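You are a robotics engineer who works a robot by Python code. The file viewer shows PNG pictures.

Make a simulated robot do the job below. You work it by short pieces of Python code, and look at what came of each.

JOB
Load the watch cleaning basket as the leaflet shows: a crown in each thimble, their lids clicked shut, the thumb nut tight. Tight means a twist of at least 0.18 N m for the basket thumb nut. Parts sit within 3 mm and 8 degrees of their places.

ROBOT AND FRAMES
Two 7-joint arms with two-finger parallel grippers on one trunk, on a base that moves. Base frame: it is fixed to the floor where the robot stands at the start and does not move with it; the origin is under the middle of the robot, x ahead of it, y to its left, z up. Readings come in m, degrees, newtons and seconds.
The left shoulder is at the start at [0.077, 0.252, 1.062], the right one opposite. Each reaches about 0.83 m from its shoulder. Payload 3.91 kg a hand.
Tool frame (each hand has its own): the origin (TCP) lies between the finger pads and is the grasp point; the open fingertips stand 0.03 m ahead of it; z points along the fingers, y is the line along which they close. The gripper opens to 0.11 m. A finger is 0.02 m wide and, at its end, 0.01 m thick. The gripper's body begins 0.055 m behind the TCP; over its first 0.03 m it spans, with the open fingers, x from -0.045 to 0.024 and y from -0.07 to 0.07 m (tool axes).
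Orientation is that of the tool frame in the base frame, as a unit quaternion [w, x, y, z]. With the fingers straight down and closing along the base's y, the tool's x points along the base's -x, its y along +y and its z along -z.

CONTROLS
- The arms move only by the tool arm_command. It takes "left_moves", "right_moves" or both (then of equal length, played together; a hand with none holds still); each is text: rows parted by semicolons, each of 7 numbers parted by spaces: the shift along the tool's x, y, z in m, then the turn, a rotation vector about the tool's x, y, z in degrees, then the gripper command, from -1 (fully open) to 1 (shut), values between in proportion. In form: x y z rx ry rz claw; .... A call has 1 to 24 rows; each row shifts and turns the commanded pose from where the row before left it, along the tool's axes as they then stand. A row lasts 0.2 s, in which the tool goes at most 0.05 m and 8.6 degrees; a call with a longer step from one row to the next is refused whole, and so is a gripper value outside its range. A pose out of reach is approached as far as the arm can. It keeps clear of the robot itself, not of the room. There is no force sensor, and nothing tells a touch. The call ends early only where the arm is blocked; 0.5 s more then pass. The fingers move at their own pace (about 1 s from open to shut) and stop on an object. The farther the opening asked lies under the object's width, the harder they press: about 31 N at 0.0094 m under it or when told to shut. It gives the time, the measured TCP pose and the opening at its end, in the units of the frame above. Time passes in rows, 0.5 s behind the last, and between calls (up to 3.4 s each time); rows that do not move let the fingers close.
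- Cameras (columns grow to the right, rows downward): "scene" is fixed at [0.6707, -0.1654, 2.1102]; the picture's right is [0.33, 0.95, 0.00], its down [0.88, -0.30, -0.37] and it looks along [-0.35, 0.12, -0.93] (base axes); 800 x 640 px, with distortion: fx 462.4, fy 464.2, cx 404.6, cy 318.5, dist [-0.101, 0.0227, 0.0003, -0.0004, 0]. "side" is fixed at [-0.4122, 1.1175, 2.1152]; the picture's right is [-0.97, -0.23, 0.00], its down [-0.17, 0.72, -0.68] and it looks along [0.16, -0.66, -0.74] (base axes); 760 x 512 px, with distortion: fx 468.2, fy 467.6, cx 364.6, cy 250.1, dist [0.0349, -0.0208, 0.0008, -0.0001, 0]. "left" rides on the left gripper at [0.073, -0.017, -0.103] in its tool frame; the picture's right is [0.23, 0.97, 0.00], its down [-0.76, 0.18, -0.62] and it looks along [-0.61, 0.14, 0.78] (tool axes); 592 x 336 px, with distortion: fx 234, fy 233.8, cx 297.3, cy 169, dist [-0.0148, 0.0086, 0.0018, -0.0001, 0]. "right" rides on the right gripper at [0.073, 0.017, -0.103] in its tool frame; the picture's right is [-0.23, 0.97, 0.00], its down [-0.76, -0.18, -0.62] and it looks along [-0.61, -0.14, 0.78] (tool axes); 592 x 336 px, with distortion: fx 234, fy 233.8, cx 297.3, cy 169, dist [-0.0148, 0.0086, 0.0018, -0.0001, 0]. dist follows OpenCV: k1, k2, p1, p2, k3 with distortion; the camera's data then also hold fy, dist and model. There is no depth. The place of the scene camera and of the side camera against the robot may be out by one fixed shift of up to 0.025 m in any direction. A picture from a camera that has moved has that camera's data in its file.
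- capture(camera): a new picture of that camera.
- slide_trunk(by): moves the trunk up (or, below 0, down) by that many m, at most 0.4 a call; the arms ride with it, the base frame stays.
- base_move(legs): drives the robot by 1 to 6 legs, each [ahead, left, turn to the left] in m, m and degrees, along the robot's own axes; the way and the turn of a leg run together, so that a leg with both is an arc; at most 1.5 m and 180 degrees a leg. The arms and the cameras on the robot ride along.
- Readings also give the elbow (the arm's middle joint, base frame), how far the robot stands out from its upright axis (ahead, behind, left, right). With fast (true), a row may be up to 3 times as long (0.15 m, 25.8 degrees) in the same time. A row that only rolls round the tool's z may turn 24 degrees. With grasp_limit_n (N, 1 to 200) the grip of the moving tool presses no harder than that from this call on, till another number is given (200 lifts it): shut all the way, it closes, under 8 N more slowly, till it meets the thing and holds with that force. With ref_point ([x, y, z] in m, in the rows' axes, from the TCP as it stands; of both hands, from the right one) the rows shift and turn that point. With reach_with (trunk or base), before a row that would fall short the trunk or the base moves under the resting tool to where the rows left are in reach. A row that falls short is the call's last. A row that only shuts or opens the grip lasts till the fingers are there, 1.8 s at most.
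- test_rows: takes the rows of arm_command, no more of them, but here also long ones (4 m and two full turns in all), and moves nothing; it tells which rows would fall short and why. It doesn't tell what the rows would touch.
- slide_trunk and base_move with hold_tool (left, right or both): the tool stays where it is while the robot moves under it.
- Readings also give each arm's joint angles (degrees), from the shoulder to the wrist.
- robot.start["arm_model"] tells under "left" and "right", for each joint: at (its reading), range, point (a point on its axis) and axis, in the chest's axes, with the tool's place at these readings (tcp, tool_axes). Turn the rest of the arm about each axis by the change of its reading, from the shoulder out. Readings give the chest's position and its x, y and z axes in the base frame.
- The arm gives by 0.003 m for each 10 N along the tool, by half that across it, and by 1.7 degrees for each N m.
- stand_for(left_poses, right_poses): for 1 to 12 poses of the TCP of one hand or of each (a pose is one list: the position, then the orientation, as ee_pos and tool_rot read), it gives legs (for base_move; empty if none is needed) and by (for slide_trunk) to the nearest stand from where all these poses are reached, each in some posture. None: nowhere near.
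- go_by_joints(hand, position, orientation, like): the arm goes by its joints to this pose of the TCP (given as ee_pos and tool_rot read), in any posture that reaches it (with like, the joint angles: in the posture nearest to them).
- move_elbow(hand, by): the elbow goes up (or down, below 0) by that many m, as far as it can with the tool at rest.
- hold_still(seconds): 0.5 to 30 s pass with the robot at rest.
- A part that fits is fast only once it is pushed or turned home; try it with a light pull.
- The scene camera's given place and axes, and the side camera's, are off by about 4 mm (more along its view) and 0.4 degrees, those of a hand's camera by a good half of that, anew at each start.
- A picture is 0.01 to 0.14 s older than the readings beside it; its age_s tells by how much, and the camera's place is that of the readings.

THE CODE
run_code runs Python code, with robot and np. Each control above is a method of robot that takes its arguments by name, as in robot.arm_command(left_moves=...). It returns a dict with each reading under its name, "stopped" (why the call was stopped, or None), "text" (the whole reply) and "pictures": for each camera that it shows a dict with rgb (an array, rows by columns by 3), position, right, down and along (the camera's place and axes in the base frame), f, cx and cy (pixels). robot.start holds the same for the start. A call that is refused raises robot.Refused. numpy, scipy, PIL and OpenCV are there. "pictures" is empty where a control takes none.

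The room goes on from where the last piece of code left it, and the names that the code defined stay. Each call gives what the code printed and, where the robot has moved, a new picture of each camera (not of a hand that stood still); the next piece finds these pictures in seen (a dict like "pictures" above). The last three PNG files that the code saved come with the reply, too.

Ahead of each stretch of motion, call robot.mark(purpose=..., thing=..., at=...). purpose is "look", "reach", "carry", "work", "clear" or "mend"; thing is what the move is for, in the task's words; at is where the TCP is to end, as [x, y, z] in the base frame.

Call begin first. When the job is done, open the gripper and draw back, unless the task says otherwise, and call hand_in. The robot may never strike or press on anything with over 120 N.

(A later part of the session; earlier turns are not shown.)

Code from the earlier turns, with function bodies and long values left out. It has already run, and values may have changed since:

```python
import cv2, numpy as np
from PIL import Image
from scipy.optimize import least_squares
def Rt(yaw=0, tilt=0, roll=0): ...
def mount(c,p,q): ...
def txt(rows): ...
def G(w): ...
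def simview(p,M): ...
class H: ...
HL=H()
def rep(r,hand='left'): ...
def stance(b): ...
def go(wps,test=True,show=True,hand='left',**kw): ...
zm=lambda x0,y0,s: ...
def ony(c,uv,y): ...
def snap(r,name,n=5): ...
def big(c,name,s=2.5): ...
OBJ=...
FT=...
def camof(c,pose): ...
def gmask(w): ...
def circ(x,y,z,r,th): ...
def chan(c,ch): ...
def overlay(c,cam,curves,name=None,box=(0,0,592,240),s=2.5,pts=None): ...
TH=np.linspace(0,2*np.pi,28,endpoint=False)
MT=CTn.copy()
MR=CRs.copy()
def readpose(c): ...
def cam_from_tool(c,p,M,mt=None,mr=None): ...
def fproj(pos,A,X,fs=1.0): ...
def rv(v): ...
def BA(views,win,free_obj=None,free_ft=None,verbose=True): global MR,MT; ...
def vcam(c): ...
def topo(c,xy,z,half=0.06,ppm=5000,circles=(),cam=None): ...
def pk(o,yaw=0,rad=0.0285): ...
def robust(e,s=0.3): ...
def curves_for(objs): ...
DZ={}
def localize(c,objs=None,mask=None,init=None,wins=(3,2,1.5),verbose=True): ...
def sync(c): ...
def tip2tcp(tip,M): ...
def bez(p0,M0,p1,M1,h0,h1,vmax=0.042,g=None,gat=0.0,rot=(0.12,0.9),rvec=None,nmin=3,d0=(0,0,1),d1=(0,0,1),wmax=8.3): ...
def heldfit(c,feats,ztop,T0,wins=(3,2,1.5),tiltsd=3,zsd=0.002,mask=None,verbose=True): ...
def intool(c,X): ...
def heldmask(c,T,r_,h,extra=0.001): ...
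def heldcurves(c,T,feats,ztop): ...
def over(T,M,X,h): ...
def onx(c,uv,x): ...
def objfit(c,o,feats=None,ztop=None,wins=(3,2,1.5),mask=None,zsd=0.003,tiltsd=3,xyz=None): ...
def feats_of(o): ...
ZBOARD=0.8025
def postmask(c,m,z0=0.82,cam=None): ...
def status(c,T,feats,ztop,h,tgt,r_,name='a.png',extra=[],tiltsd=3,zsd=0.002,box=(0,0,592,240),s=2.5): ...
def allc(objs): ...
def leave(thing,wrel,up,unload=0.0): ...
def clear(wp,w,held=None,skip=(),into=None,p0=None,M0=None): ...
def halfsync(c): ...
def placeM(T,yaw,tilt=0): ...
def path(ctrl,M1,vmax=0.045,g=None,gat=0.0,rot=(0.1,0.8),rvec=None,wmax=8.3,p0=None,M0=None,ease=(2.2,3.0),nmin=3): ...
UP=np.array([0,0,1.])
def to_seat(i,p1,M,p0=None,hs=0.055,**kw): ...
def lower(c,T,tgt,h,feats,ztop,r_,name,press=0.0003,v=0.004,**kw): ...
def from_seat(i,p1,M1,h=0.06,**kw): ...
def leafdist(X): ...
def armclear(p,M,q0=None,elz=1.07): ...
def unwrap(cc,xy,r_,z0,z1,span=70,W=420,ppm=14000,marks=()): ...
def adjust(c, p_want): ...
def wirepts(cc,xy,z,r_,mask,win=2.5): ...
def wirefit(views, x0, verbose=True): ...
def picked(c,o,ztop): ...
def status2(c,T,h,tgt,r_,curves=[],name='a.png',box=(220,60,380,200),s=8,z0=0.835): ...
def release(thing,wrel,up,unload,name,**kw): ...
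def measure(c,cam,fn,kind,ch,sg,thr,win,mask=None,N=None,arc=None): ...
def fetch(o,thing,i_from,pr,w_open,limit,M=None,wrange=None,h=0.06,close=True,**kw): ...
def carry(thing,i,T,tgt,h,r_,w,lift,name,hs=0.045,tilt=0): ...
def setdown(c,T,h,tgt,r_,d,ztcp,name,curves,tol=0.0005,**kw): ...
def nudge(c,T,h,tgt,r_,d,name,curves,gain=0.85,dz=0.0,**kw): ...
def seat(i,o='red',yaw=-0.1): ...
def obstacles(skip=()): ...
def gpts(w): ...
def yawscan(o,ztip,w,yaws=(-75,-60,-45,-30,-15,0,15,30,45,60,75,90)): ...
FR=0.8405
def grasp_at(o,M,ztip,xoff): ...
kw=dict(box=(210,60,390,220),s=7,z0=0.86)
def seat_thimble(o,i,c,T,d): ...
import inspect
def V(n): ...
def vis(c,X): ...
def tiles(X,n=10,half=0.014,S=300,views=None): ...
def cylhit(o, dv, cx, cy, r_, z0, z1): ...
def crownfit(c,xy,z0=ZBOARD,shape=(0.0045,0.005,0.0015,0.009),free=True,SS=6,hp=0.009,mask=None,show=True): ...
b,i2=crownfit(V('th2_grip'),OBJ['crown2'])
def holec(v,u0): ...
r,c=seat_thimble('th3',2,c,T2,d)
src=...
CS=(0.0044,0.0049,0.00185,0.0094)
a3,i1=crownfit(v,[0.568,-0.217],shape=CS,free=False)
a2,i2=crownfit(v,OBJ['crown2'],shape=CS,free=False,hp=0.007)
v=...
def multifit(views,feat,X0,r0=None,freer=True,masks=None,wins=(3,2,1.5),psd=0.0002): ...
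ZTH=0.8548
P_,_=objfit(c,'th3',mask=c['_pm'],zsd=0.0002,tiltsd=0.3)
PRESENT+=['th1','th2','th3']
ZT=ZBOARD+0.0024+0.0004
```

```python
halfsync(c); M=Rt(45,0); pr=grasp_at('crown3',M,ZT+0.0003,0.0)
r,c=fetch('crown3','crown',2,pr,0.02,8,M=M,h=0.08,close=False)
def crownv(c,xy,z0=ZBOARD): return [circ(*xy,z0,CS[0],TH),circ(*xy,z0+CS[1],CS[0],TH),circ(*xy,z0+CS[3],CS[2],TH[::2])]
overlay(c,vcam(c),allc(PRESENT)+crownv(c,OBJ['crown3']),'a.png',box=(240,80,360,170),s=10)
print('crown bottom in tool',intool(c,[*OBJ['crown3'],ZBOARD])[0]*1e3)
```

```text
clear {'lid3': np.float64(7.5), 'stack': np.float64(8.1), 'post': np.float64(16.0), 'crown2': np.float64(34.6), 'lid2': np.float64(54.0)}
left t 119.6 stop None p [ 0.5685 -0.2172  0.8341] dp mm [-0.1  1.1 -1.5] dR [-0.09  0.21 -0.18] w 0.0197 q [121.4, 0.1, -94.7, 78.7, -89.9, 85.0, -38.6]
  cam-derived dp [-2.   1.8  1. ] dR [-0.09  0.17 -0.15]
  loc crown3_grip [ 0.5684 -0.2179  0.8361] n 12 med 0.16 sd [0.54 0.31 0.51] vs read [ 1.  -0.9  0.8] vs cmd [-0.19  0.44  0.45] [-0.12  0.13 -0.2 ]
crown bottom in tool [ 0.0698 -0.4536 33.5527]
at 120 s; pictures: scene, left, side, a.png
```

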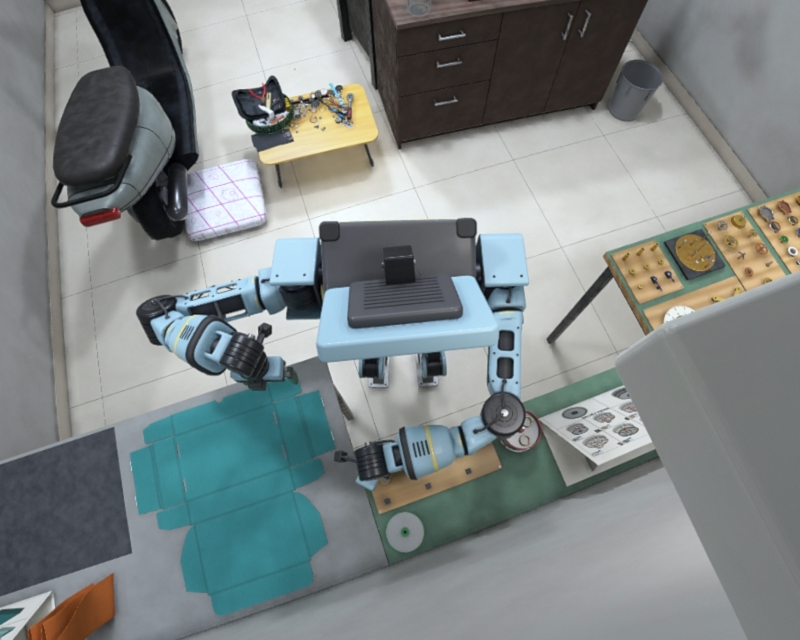

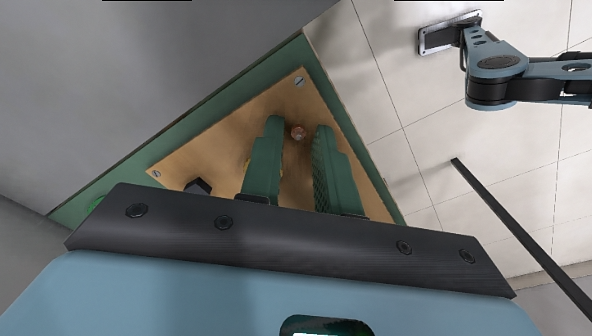

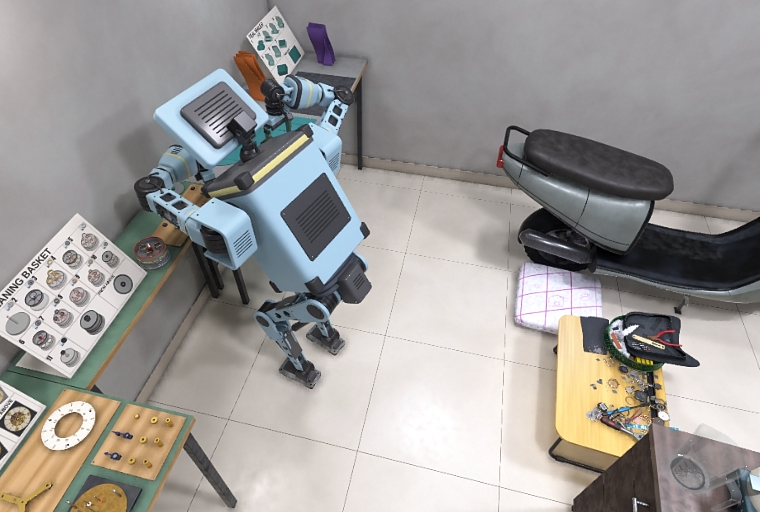

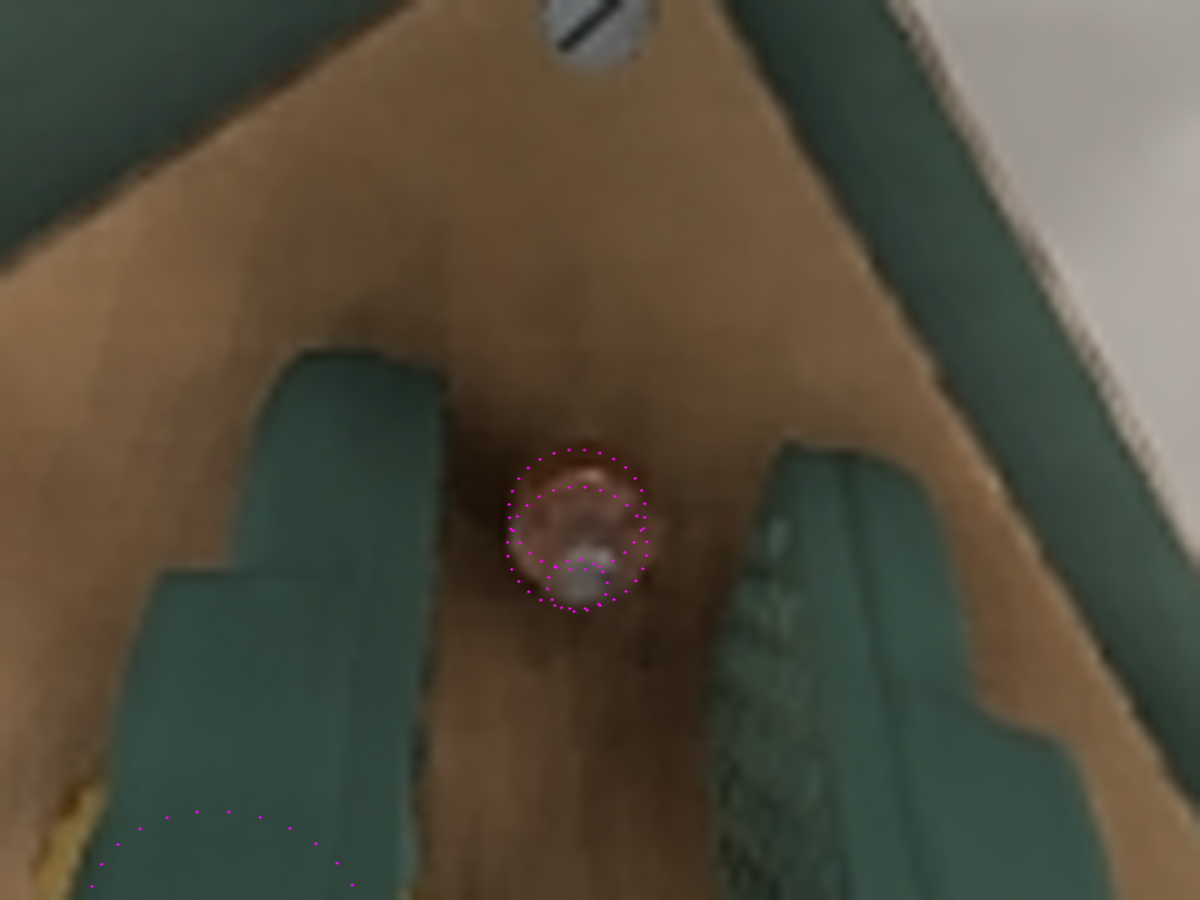

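```python
r=go([dict(p=HL.p-UP*0.0007,g=G(0.017)),dict(g=1)],grasp_limit_n=8); c=snap(r,'crown3_shut'); localize(c)
xy,i1=crownfit(c,OBJ['crown3'],shape=CS,free=False,hp=0.0055,mask=gmask(c['w']+0.002))
overlay(c,vcam(c),allc(PRESENT)+crownv(c,xy),'a.png',box=(240,80,360,170),s=10)
print('crown bottom in tool',intool(c,[*xy,ZBOARD])[0]*1e3)
```

```text
left t 120.8 stop None p [ 0.5669 -0.2167  0.8346] dp mm [-1.7  1.6 -0.3] dR [-0.09  0.21 -0.18] w 0.0082 q [121.4, 0.1, -94.7, 78.7, -89.9, 85.0, -38.6]
  cam-derived dp [-0.   1.3  0.9] dR [-0.15  0.15 -0.18]
  loc crown3_shut [ 0.5683 -0.2178  0.8355] n 12 med 0.08 sd [0.54 0.3  0.5 ] vs read [ 0.6 -0.8  0.4] vs cmd [-0.35  0.46  0.61] [-0.14  0.15 -0.22]
crown3_shut [ 0.5697 -0.2156] shape [4.4  4.9  1.85 9.4 ] rms 8.6
crown bottom in tool [-2.6728  0.5476 32.9973]
at 121 s; pictures: scene, left, side, a.png
```

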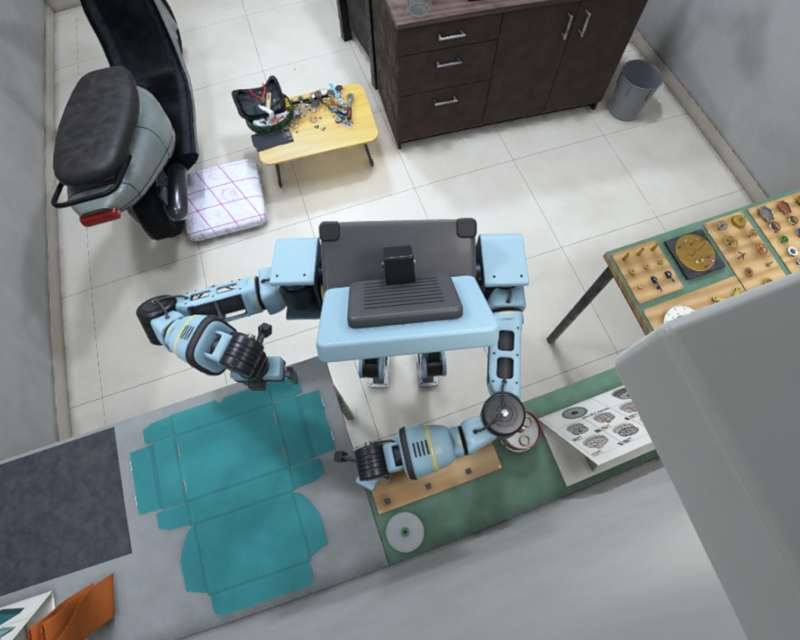

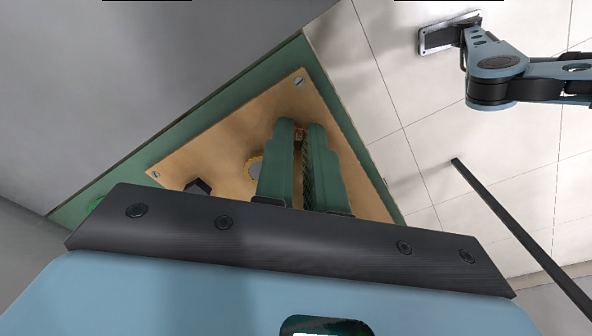

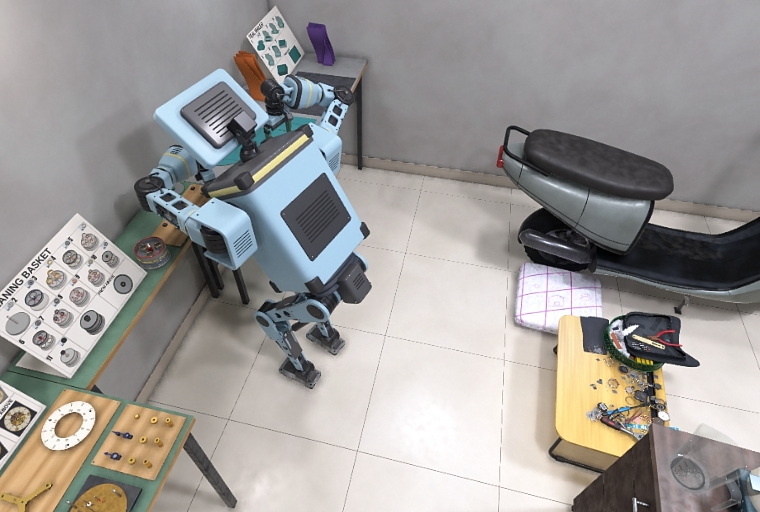

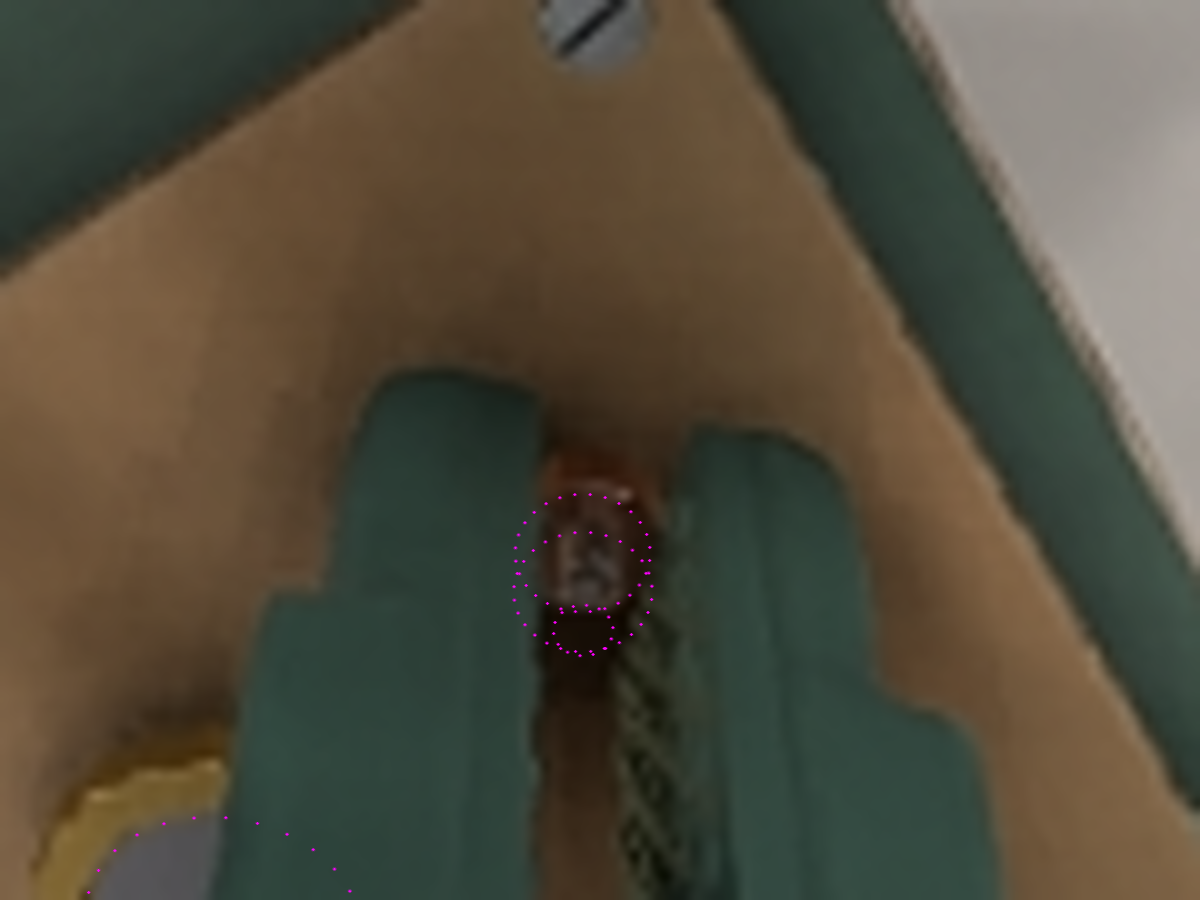

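```python
def crownT(c,xy): 
    T=intool(c,[*xy,ZBOARD+CS[3]]); T[0][1]=0; return T
v=V('crown3_grip'); xy,_=crownfit(v,OBJ['crown3'],shape=CS,free=False,hp=0.007,mask=gmask(v['w']-0.003))
T=crownT(c,xy); print(T[0]*1e3)
halfsync(c); tgt=np.r_[OBJ['th3'],ZTH]
r,c=carry('crown',2,T,tgt,CS[3],0.0055,0.0085,0.003,'crown3_over',hs=0.06)
d=status2(c,T,CS[3],tgt,0.0044,[],**kw)
```

```text
crown3_grip [ 0.5678 -0.2189] shape [4.4  4.9  1.85 9.4 ] rms 7.3
[ 1.0462  0.     23.6104]
  clear {'lid3': np.float64(7.2), 'stack': np.float64(8.2), 'post': np.float64(15.3), 'crown2': np.float64(30.8), 'lid2': np.float64(52.1)}
left t 123.5 stop None p [0.59   0.1502 0.8905] dp mm [-2.9  0.1 -0.3] dR [ 0.  -0.   0.1] w 0.0082 q [125.5, 65.9, -90.8, 128.5, -87.4, 91.0, -39.3]
  cam-derived dp [-2.4  1.8  1. ] dR [0.14 0.13 0.11]
  loc crown3_over [0.591  0.1498 0.8905] n 83 med 0.19 sd [0.12 0.13 0.25] vs read [ 0.9 -1.3 -0.7] vs cmd [-1.88 -0.3  -0.32] [-0.02  0.01  0.08]
  part bottom - target [-1.8801 -0.3118  2.6757] axis [-0.0974 -0.1501]
at 124 s; pictures: scene, left, side, a.png
```

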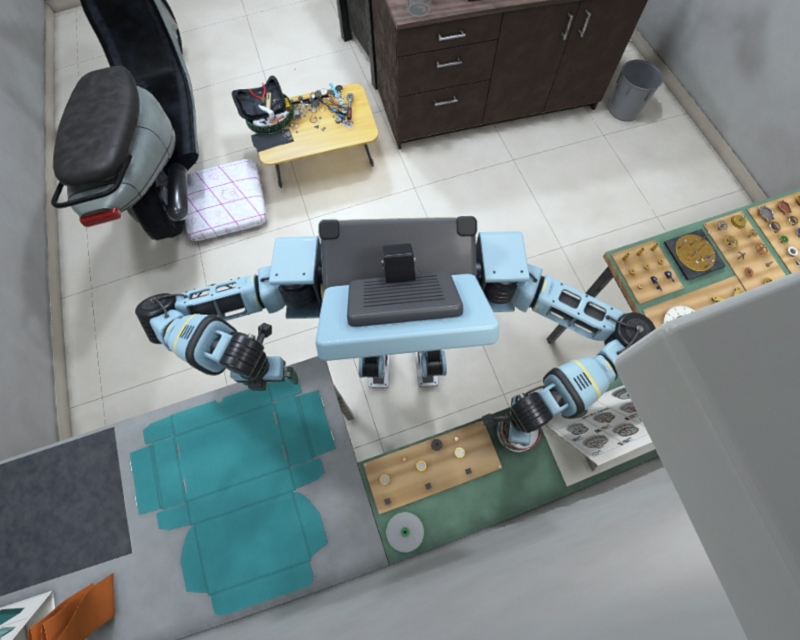

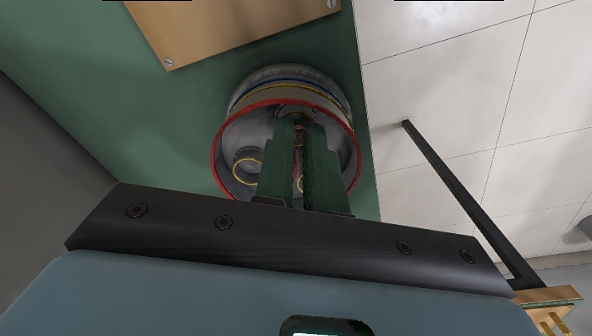

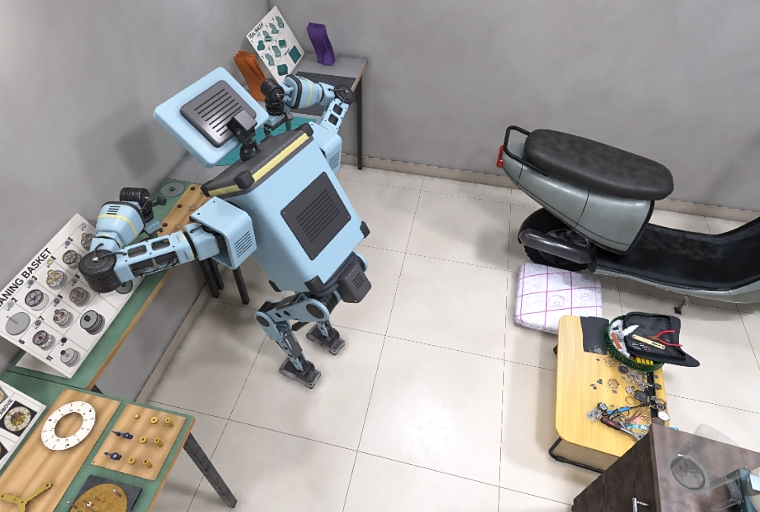

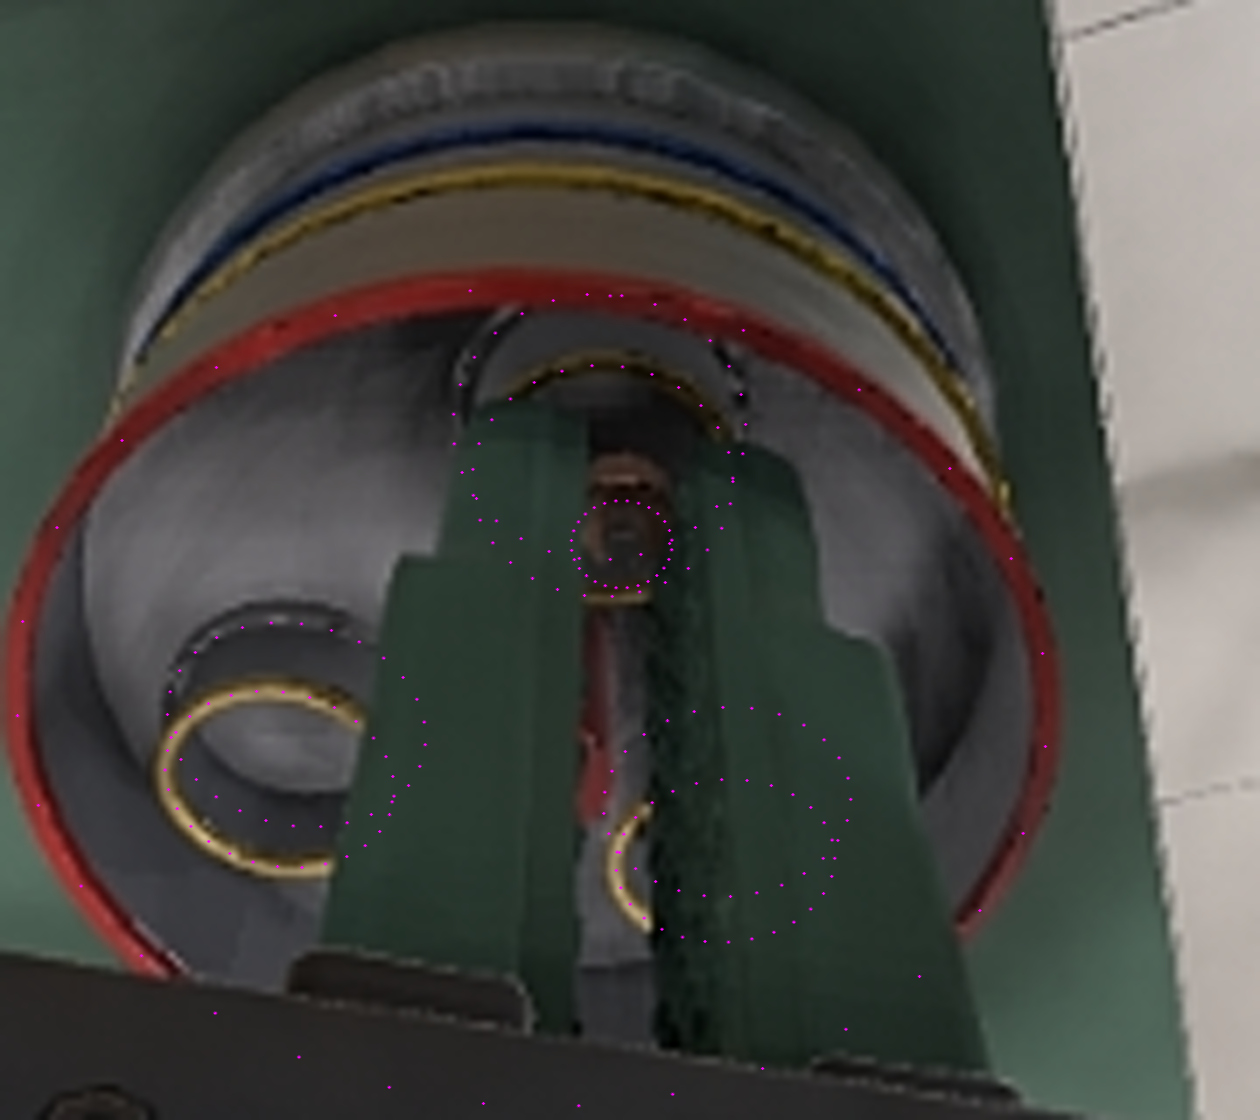

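```python
r=go([dict(p=HL.p-np.r_[0.95*d[:2],d[2]-0.0001],n=2)]); c=snap(r,'crown3_down'); d=status2(c,T,CS[3],tgt,0.0044,[],**kw)
```

```text
left t 124.2 stop None p [0.5926 0.1516 0.8876] dp mm [-2.   1.2 -0.6] dR [-0.04 -0.16  0.1 ] w 0.0082 q [125.3, 65.8, -90.9, 128.1, -87.8, 90.8, -39.7]
  cam-derived dp [-2.5  0.1 -0.3] dR [ 0.14 -0.03  0.2 ]
  loc crown3_down [0.5933 0.1502 0.8884] n 88 med 0.17 sd [0.11 0.12 0.23] vs read [ 0.9 -0.9  0.6] vs cmd [-1.31 -0.21  0.15] [-0.02 -0.11  0.09]
  part bottom - target [0.5401 0.0729 0.577 ] axis [-0.2177 -0.1503]
at 124 s; pictures: scene, side, a.png
```

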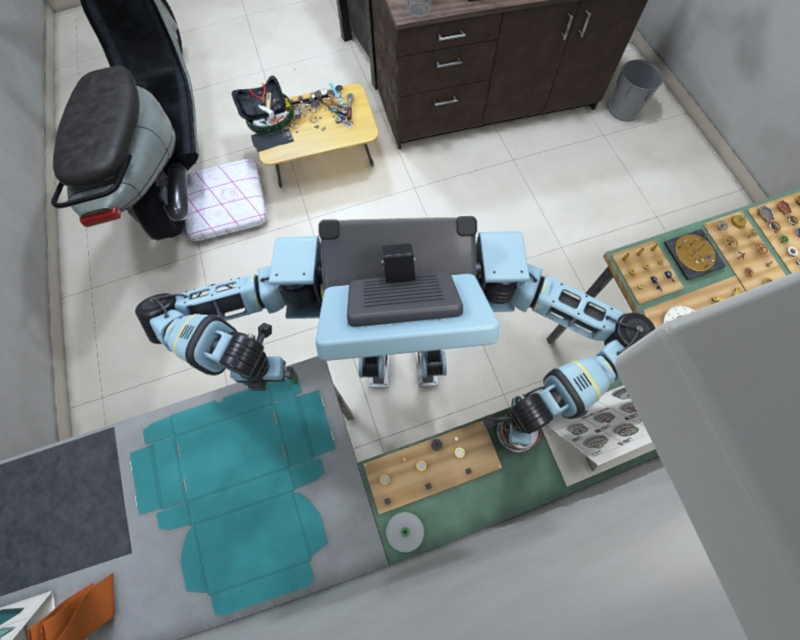

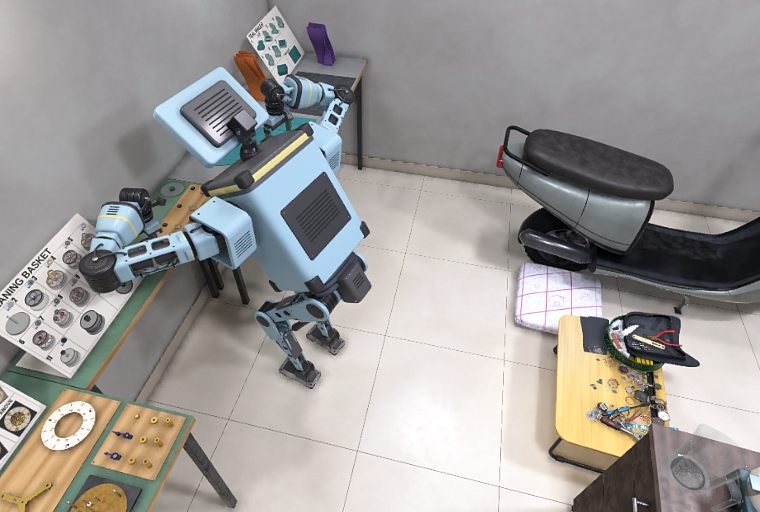

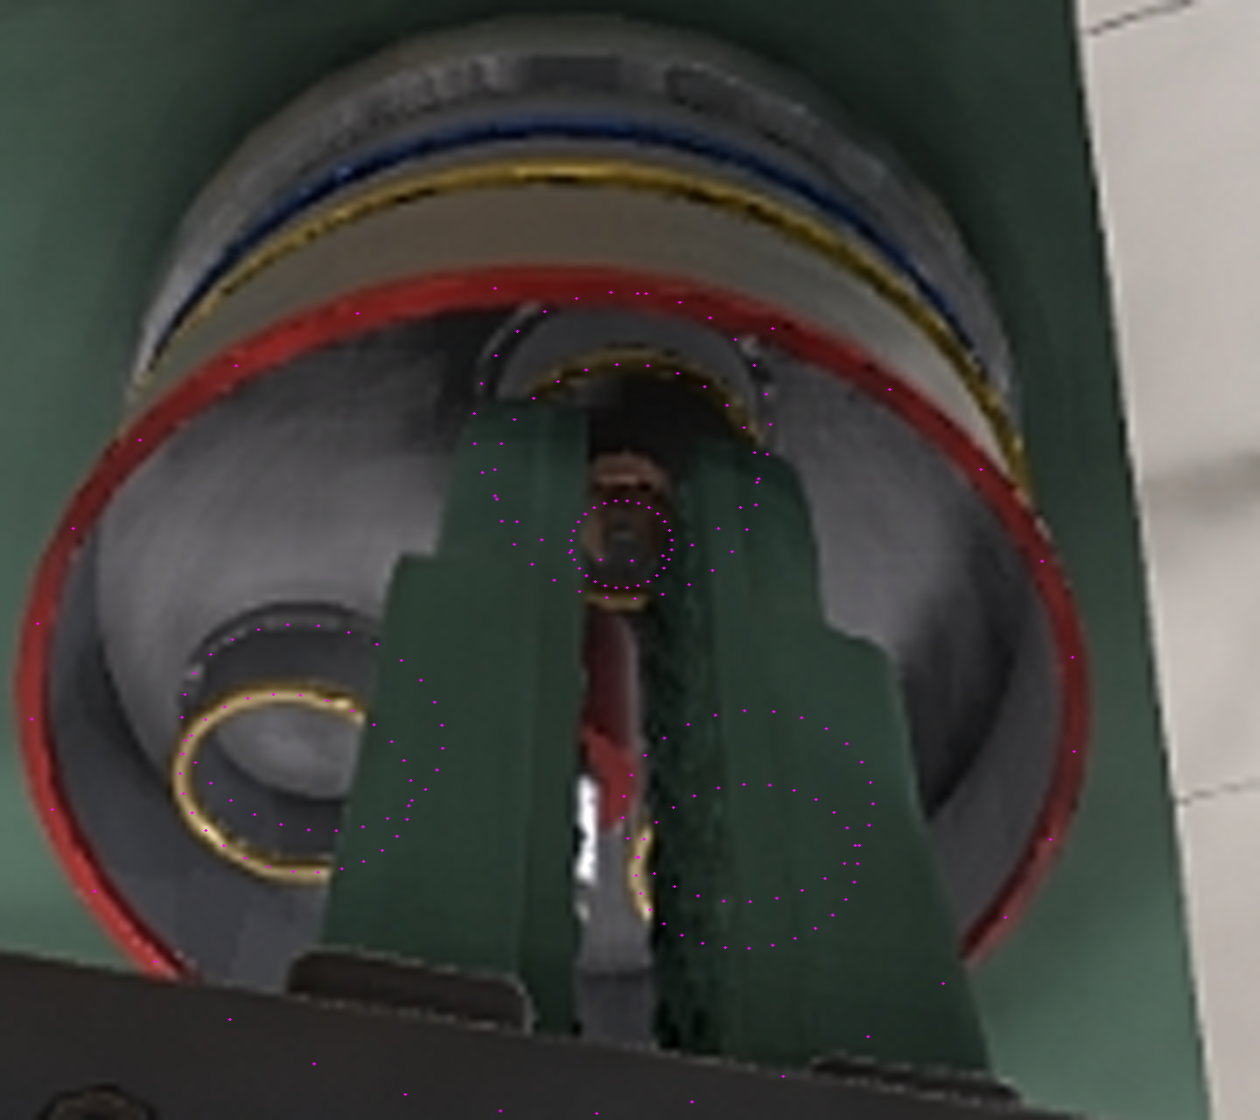

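```python
r,c=release('crown',0.022,0.02,0,'crown3_left')
ZIN=FR+0.0012
overlay(c,vcam(c),[],'a.png',box=(255,70,345,150),s=12)
im=Image.open('a.png'); Image.fromarray((255*(np.array(im)/255.)**0.6).astype(np.uint8)).save('a.png')
overlay(c,vcam(c),allc(['th3'])+crownv(c,OBJ['th3'],ZIN),'b.png',box=(255,70,345,150),s=12)
```

```text
cam-derived dp [-1.7  0.4 -0.5] dR [0.05 0.05 0.08]
  loc crown3_left [0.5935 0.1495 0.908 ] n 130 med 0.10 sd [0.12 0.13 0.23] vs read [ 0.9 -0.5  0.3] vs cmd [-1.1  -0.89 -0.23] [-0.1  -0.1   0.07]
at 126 s; pictures: scene, left, side, a.png, b.png
```

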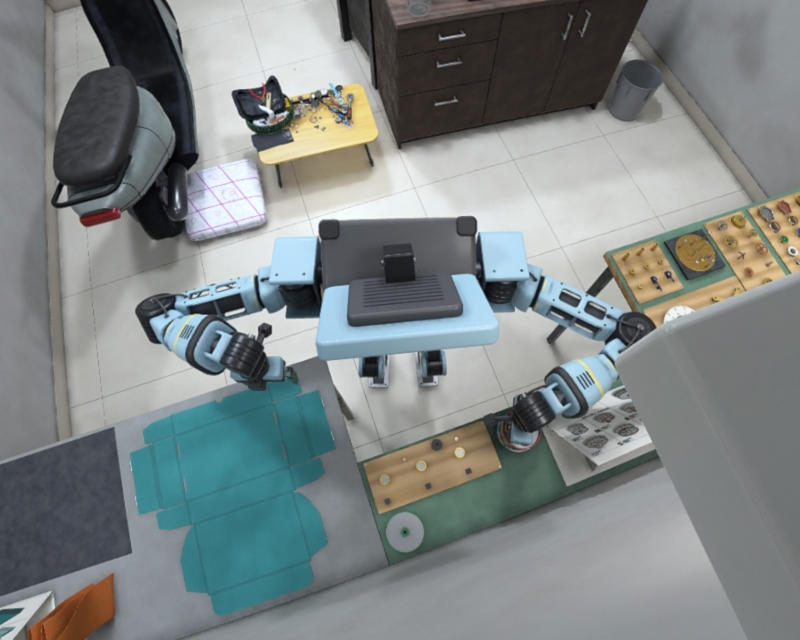

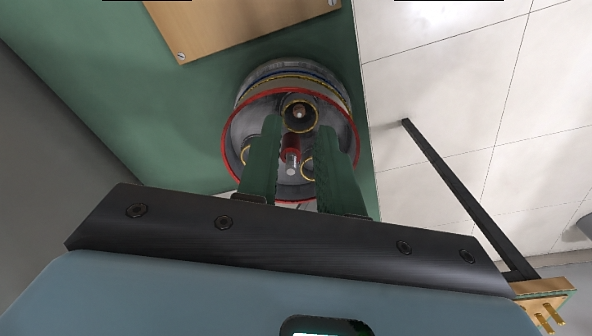

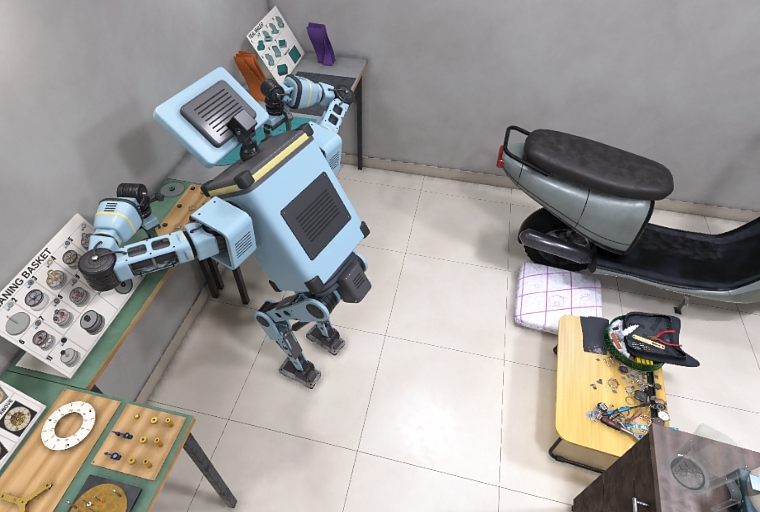

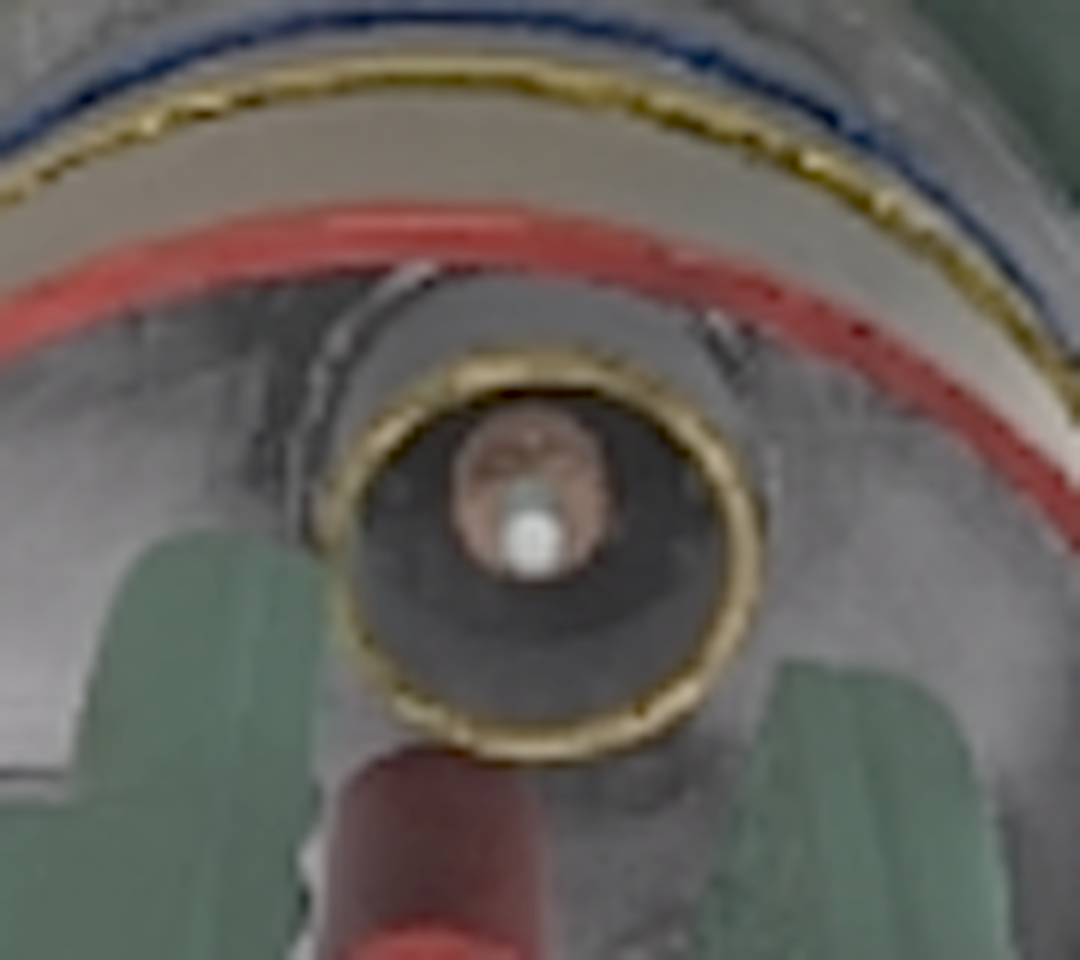

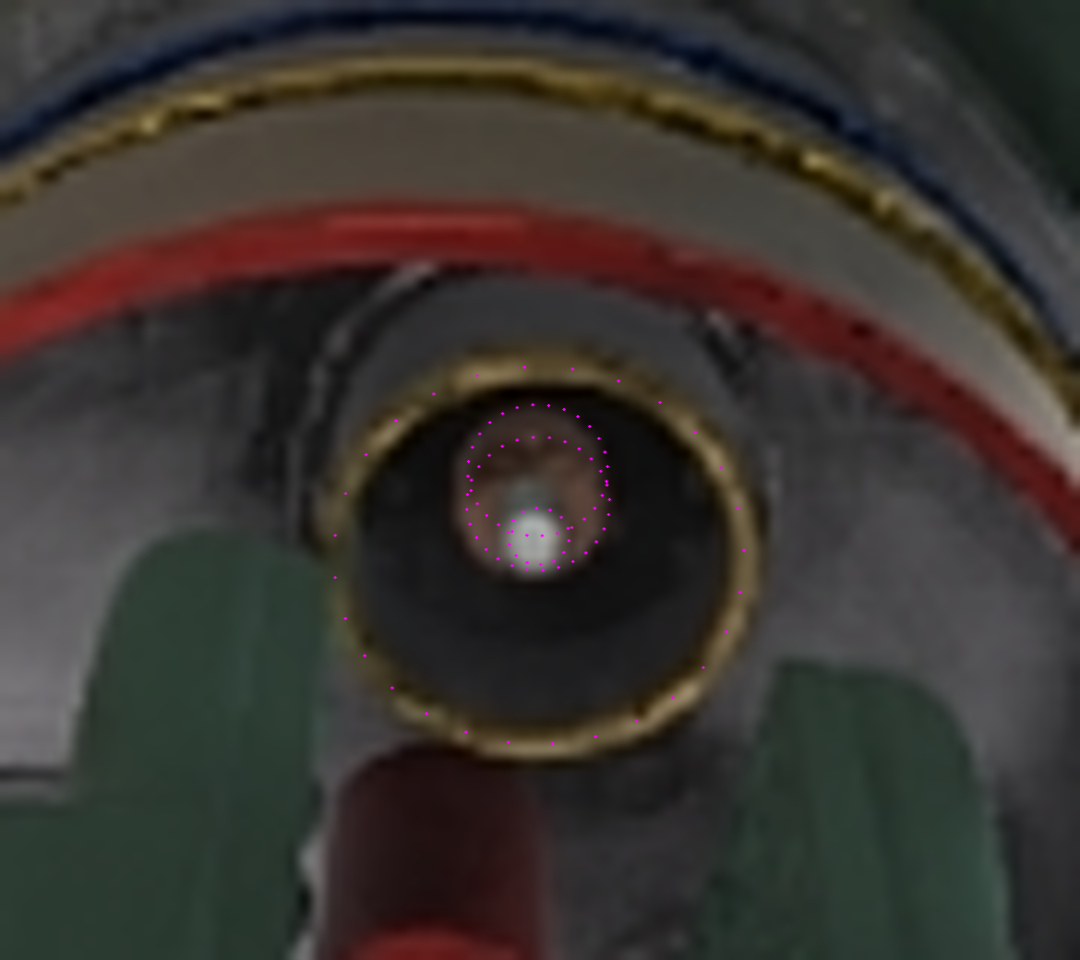

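```python
def get_crown(o,yaw,i_from,c):
    halfsync(c); M=Rt(yaw,0); pr=grasp_at(o,M,ZT+0.0001,0.0005)
    r,v=fetch(o,'crown',i_from,pr,0.02,8,M=M,h=0.085,close=False)
    xy,im=crownfit(v,OBJ[o],shape=CS,free=False,hp=0.007,mask=gmask(v['w']-0.003)); t=intool(v,[*xy,ZBOARD])[0]; print('crown bottom in tool',t*1e3)
    overlay(v,vcam(v),allc(PRESENT)+crownv(v,xy),'b.png',box=(240,80,360,170),s=8)
    assert abs(t[0])<0.004 and abs(t[1])<0.0025 and 0.0315<t[2]<0.0355
    r=go([dict(p=HL.p-UP*np.clip(t[2]-0.0328,-0.0005,0.003),g=G(0.017)),dict(g=1)],grasp_limit_n=8); c=snap(r,o+'_shut'); localize(c)
    assert 0.007<r['left_width']<0.0095
    T=crownT(c,xy); print(T[0]*1e3); overlay(c,vcam(c),crownv(c,xy),'a.png',box=(240,80,360,170),s=8); return r,c,T
r,c,T=get_crown('crown2',30,2,c)
```

```text
clear {'stack': np.float64(11.1), 'post': np.float64(16.4), 'lid2': np.float64(19.9), 'lid3': np.float64(38.0), 'nut': np.float64(41.0)}
left t 128.7 stop None p [ 0.5711 -0.1402  0.834 ] dp mm [-1.6  1.5 -1.4] dR [ 0.03 -0.11 -0.09] w 0.0255 q [121.3, 13.5, -94.9, 95.5, -91.5, 85.1, -50.0]
  cam-derived dp [-1.3  0.8 -0.6] dR [ 0.15 -0.16 -0.03]
  loc crown2_grip [ 0.5727 -0.1407  0.8345] n 116 med 0.11 sd [0.16 0.1  0.21] vs read [ 1.3 -0.2  0. ] vs cmd [-0.01  1.02 -0.87] [ 0.04 -0.18  0.  ]
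crown2_grip [ 0.5722 -0.1423] shape [4.4  4.9  1.85 9.4 ] rms 10.1
crown bottom in tool [ 1.3038 -1.1071 32.0309]
left t 129.8 stop None p [ 0.5711 -0.1403  0.834 ] dp mm [-1.6  1.4 -1.9] dR [ 0.03 -0.11 -0.09] w 0.0084 q [121.3, 13.5, -94.9, 95.5, -91.5, 85.1, -50.0]
  cam-derived dp [-1.3  0.7 -1.1] dR [ 0.14 -0.16 -0.02]
  loc crown2_shut [ 0.5727 -0.1407  0.8347] n 94 med 0.11 sd [0.25 0.11 0.41] vs read [ 1.3 -0.1  0.2] vs cmd [-0.01  0.96 -1.24] [ 0.08 -0.18 -0.01]
[ 1.2516  0.     22.7609]
at 130 s; pictures: scene, left, side, b.png, a.png
```

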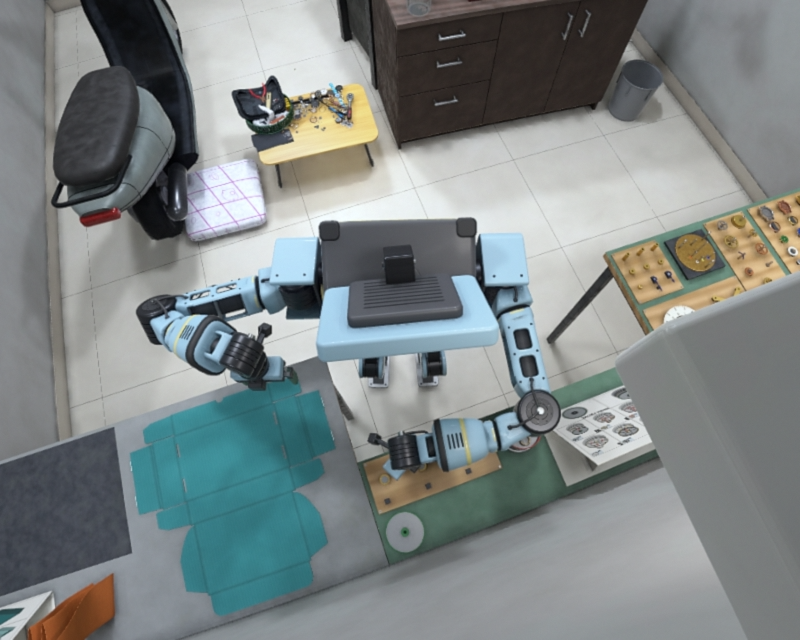

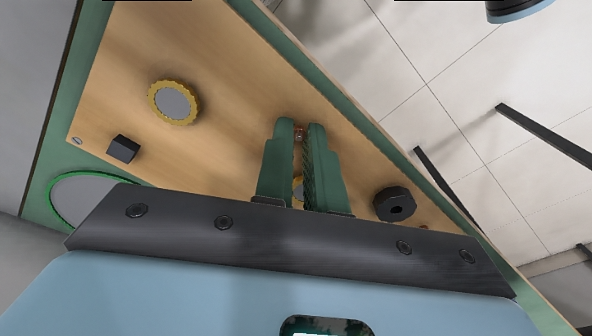

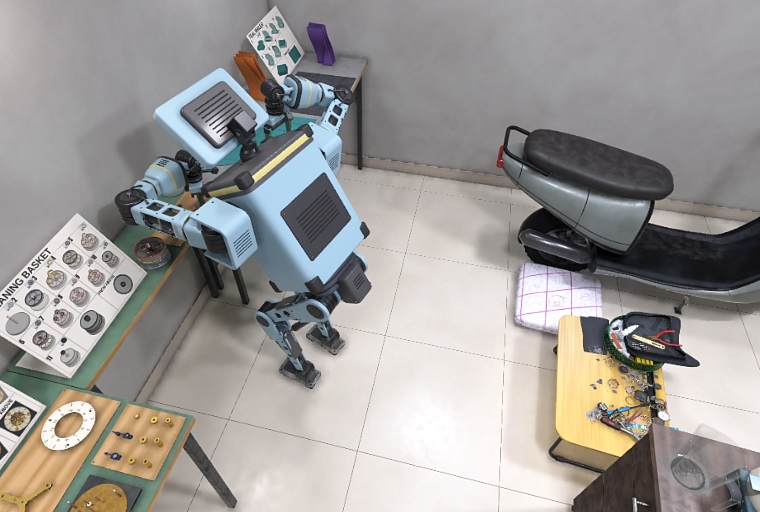

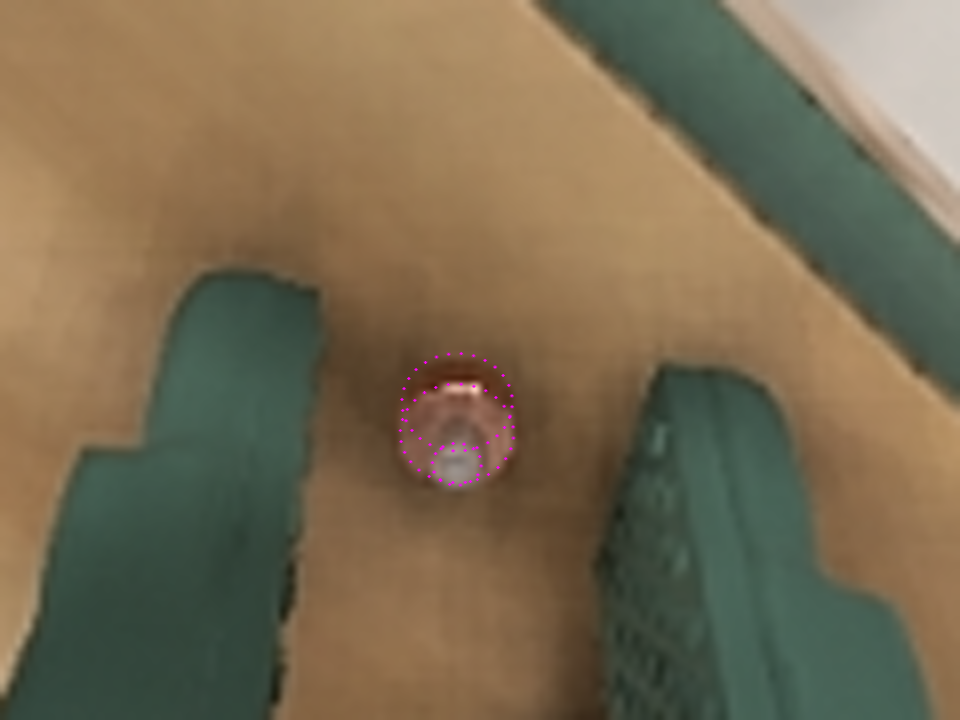

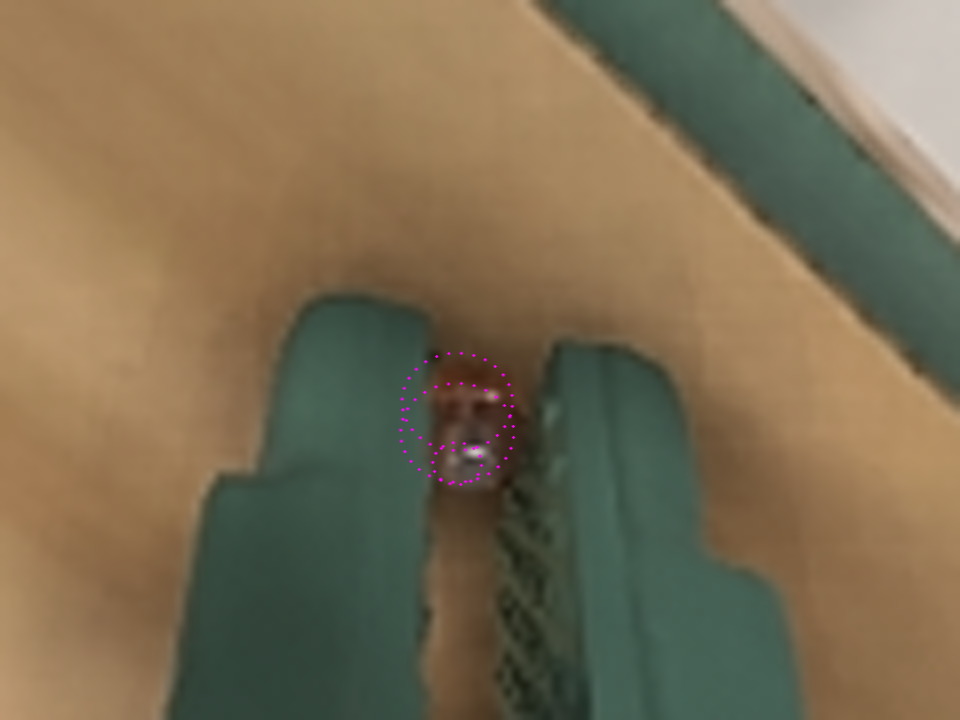

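```python
def bring_crown(o,th,i,c,T):
    halfsync(c); tgt=np.r_[OBJ[th],ZTH]; zb=T[0][2]+CS[3]; gap=0.0331-zb
    r,c=carry('crown',i,T,tgt,CS[3],0.0055,0.0085,0.0025+gap,o+'_over',hs=0.06)
    assert r['left_width']>0.007
    d=status2(c,T,CS[3],tgt,0.0044,[],**kw)
    r=go([dict(p=HL.p-np.r_[0.85*d[:2],d[2]-gap],n=2)]); c=snap(r,o+'_down'); d=status2(c,T,CS[3],tgt,0.0044,[],**kw); return r,c,d
r,c,d=bring_crown('crown2','th2',0,c,T)
```

```text
clear {'stack': np.float64(6.6), 'leaf': np.float64(12.8), 'lid2': np.float64(16.8), 'post': np.float64(16.9), 'nut': np.float64(42.8)}
left t 132.5 stop None p [0.6363 0.1745 0.8901] dp mm [-0.9  1.3 -0.3] dR [-0.23  0.23  0.11] w 0.0084 q [124.0, 67.2, -88.7, 119.7, -87.9, 92.0, -109.4]
  cam-derived dp [-0.9  1.7  2.4] dR [-0.28 -0.    0.15]
  loc crown2_over [0.6364 0.1739 0.8905] n 273 med 0.10 sd [0.07 0.06 0.11] vs read [ 0.2 -0.7 -0.8] vs cmd [-0.8   0.66  0.13] [-0.27  0.1   0.1 ]
  part bottom - target [-0.8577  0.5111  3.5743] axis [0.2974 0.2471]
left t 133.4 stop None p [0.637  0.1747 0.8882] dp mm [-0.9  1.9  0.4] dR [-0.23  0.11  0.11] w 0.0084 q [124.7, 67.0, -90.9, 119.4, -88.2, 90.7, -109.5]
  cam-derived dp [-1.8  2.3  0.9] dR [-0.21  0.04  0.29]
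  loc crown2_down [0.6374 0.1735 0.8878] n 265 med 0.10 sd [0.07 0.06 0.11] vs read [ 0.9 -1.3 -0.6] vs cmd [-0.55  0.78  0.02] [-0.23  0.07  0.13]
  part bottom - target [0.1405 0.216  0.8223] axis [0.2736 0.2068]
at 133 s; pictures: scene, left, side, a.png
```

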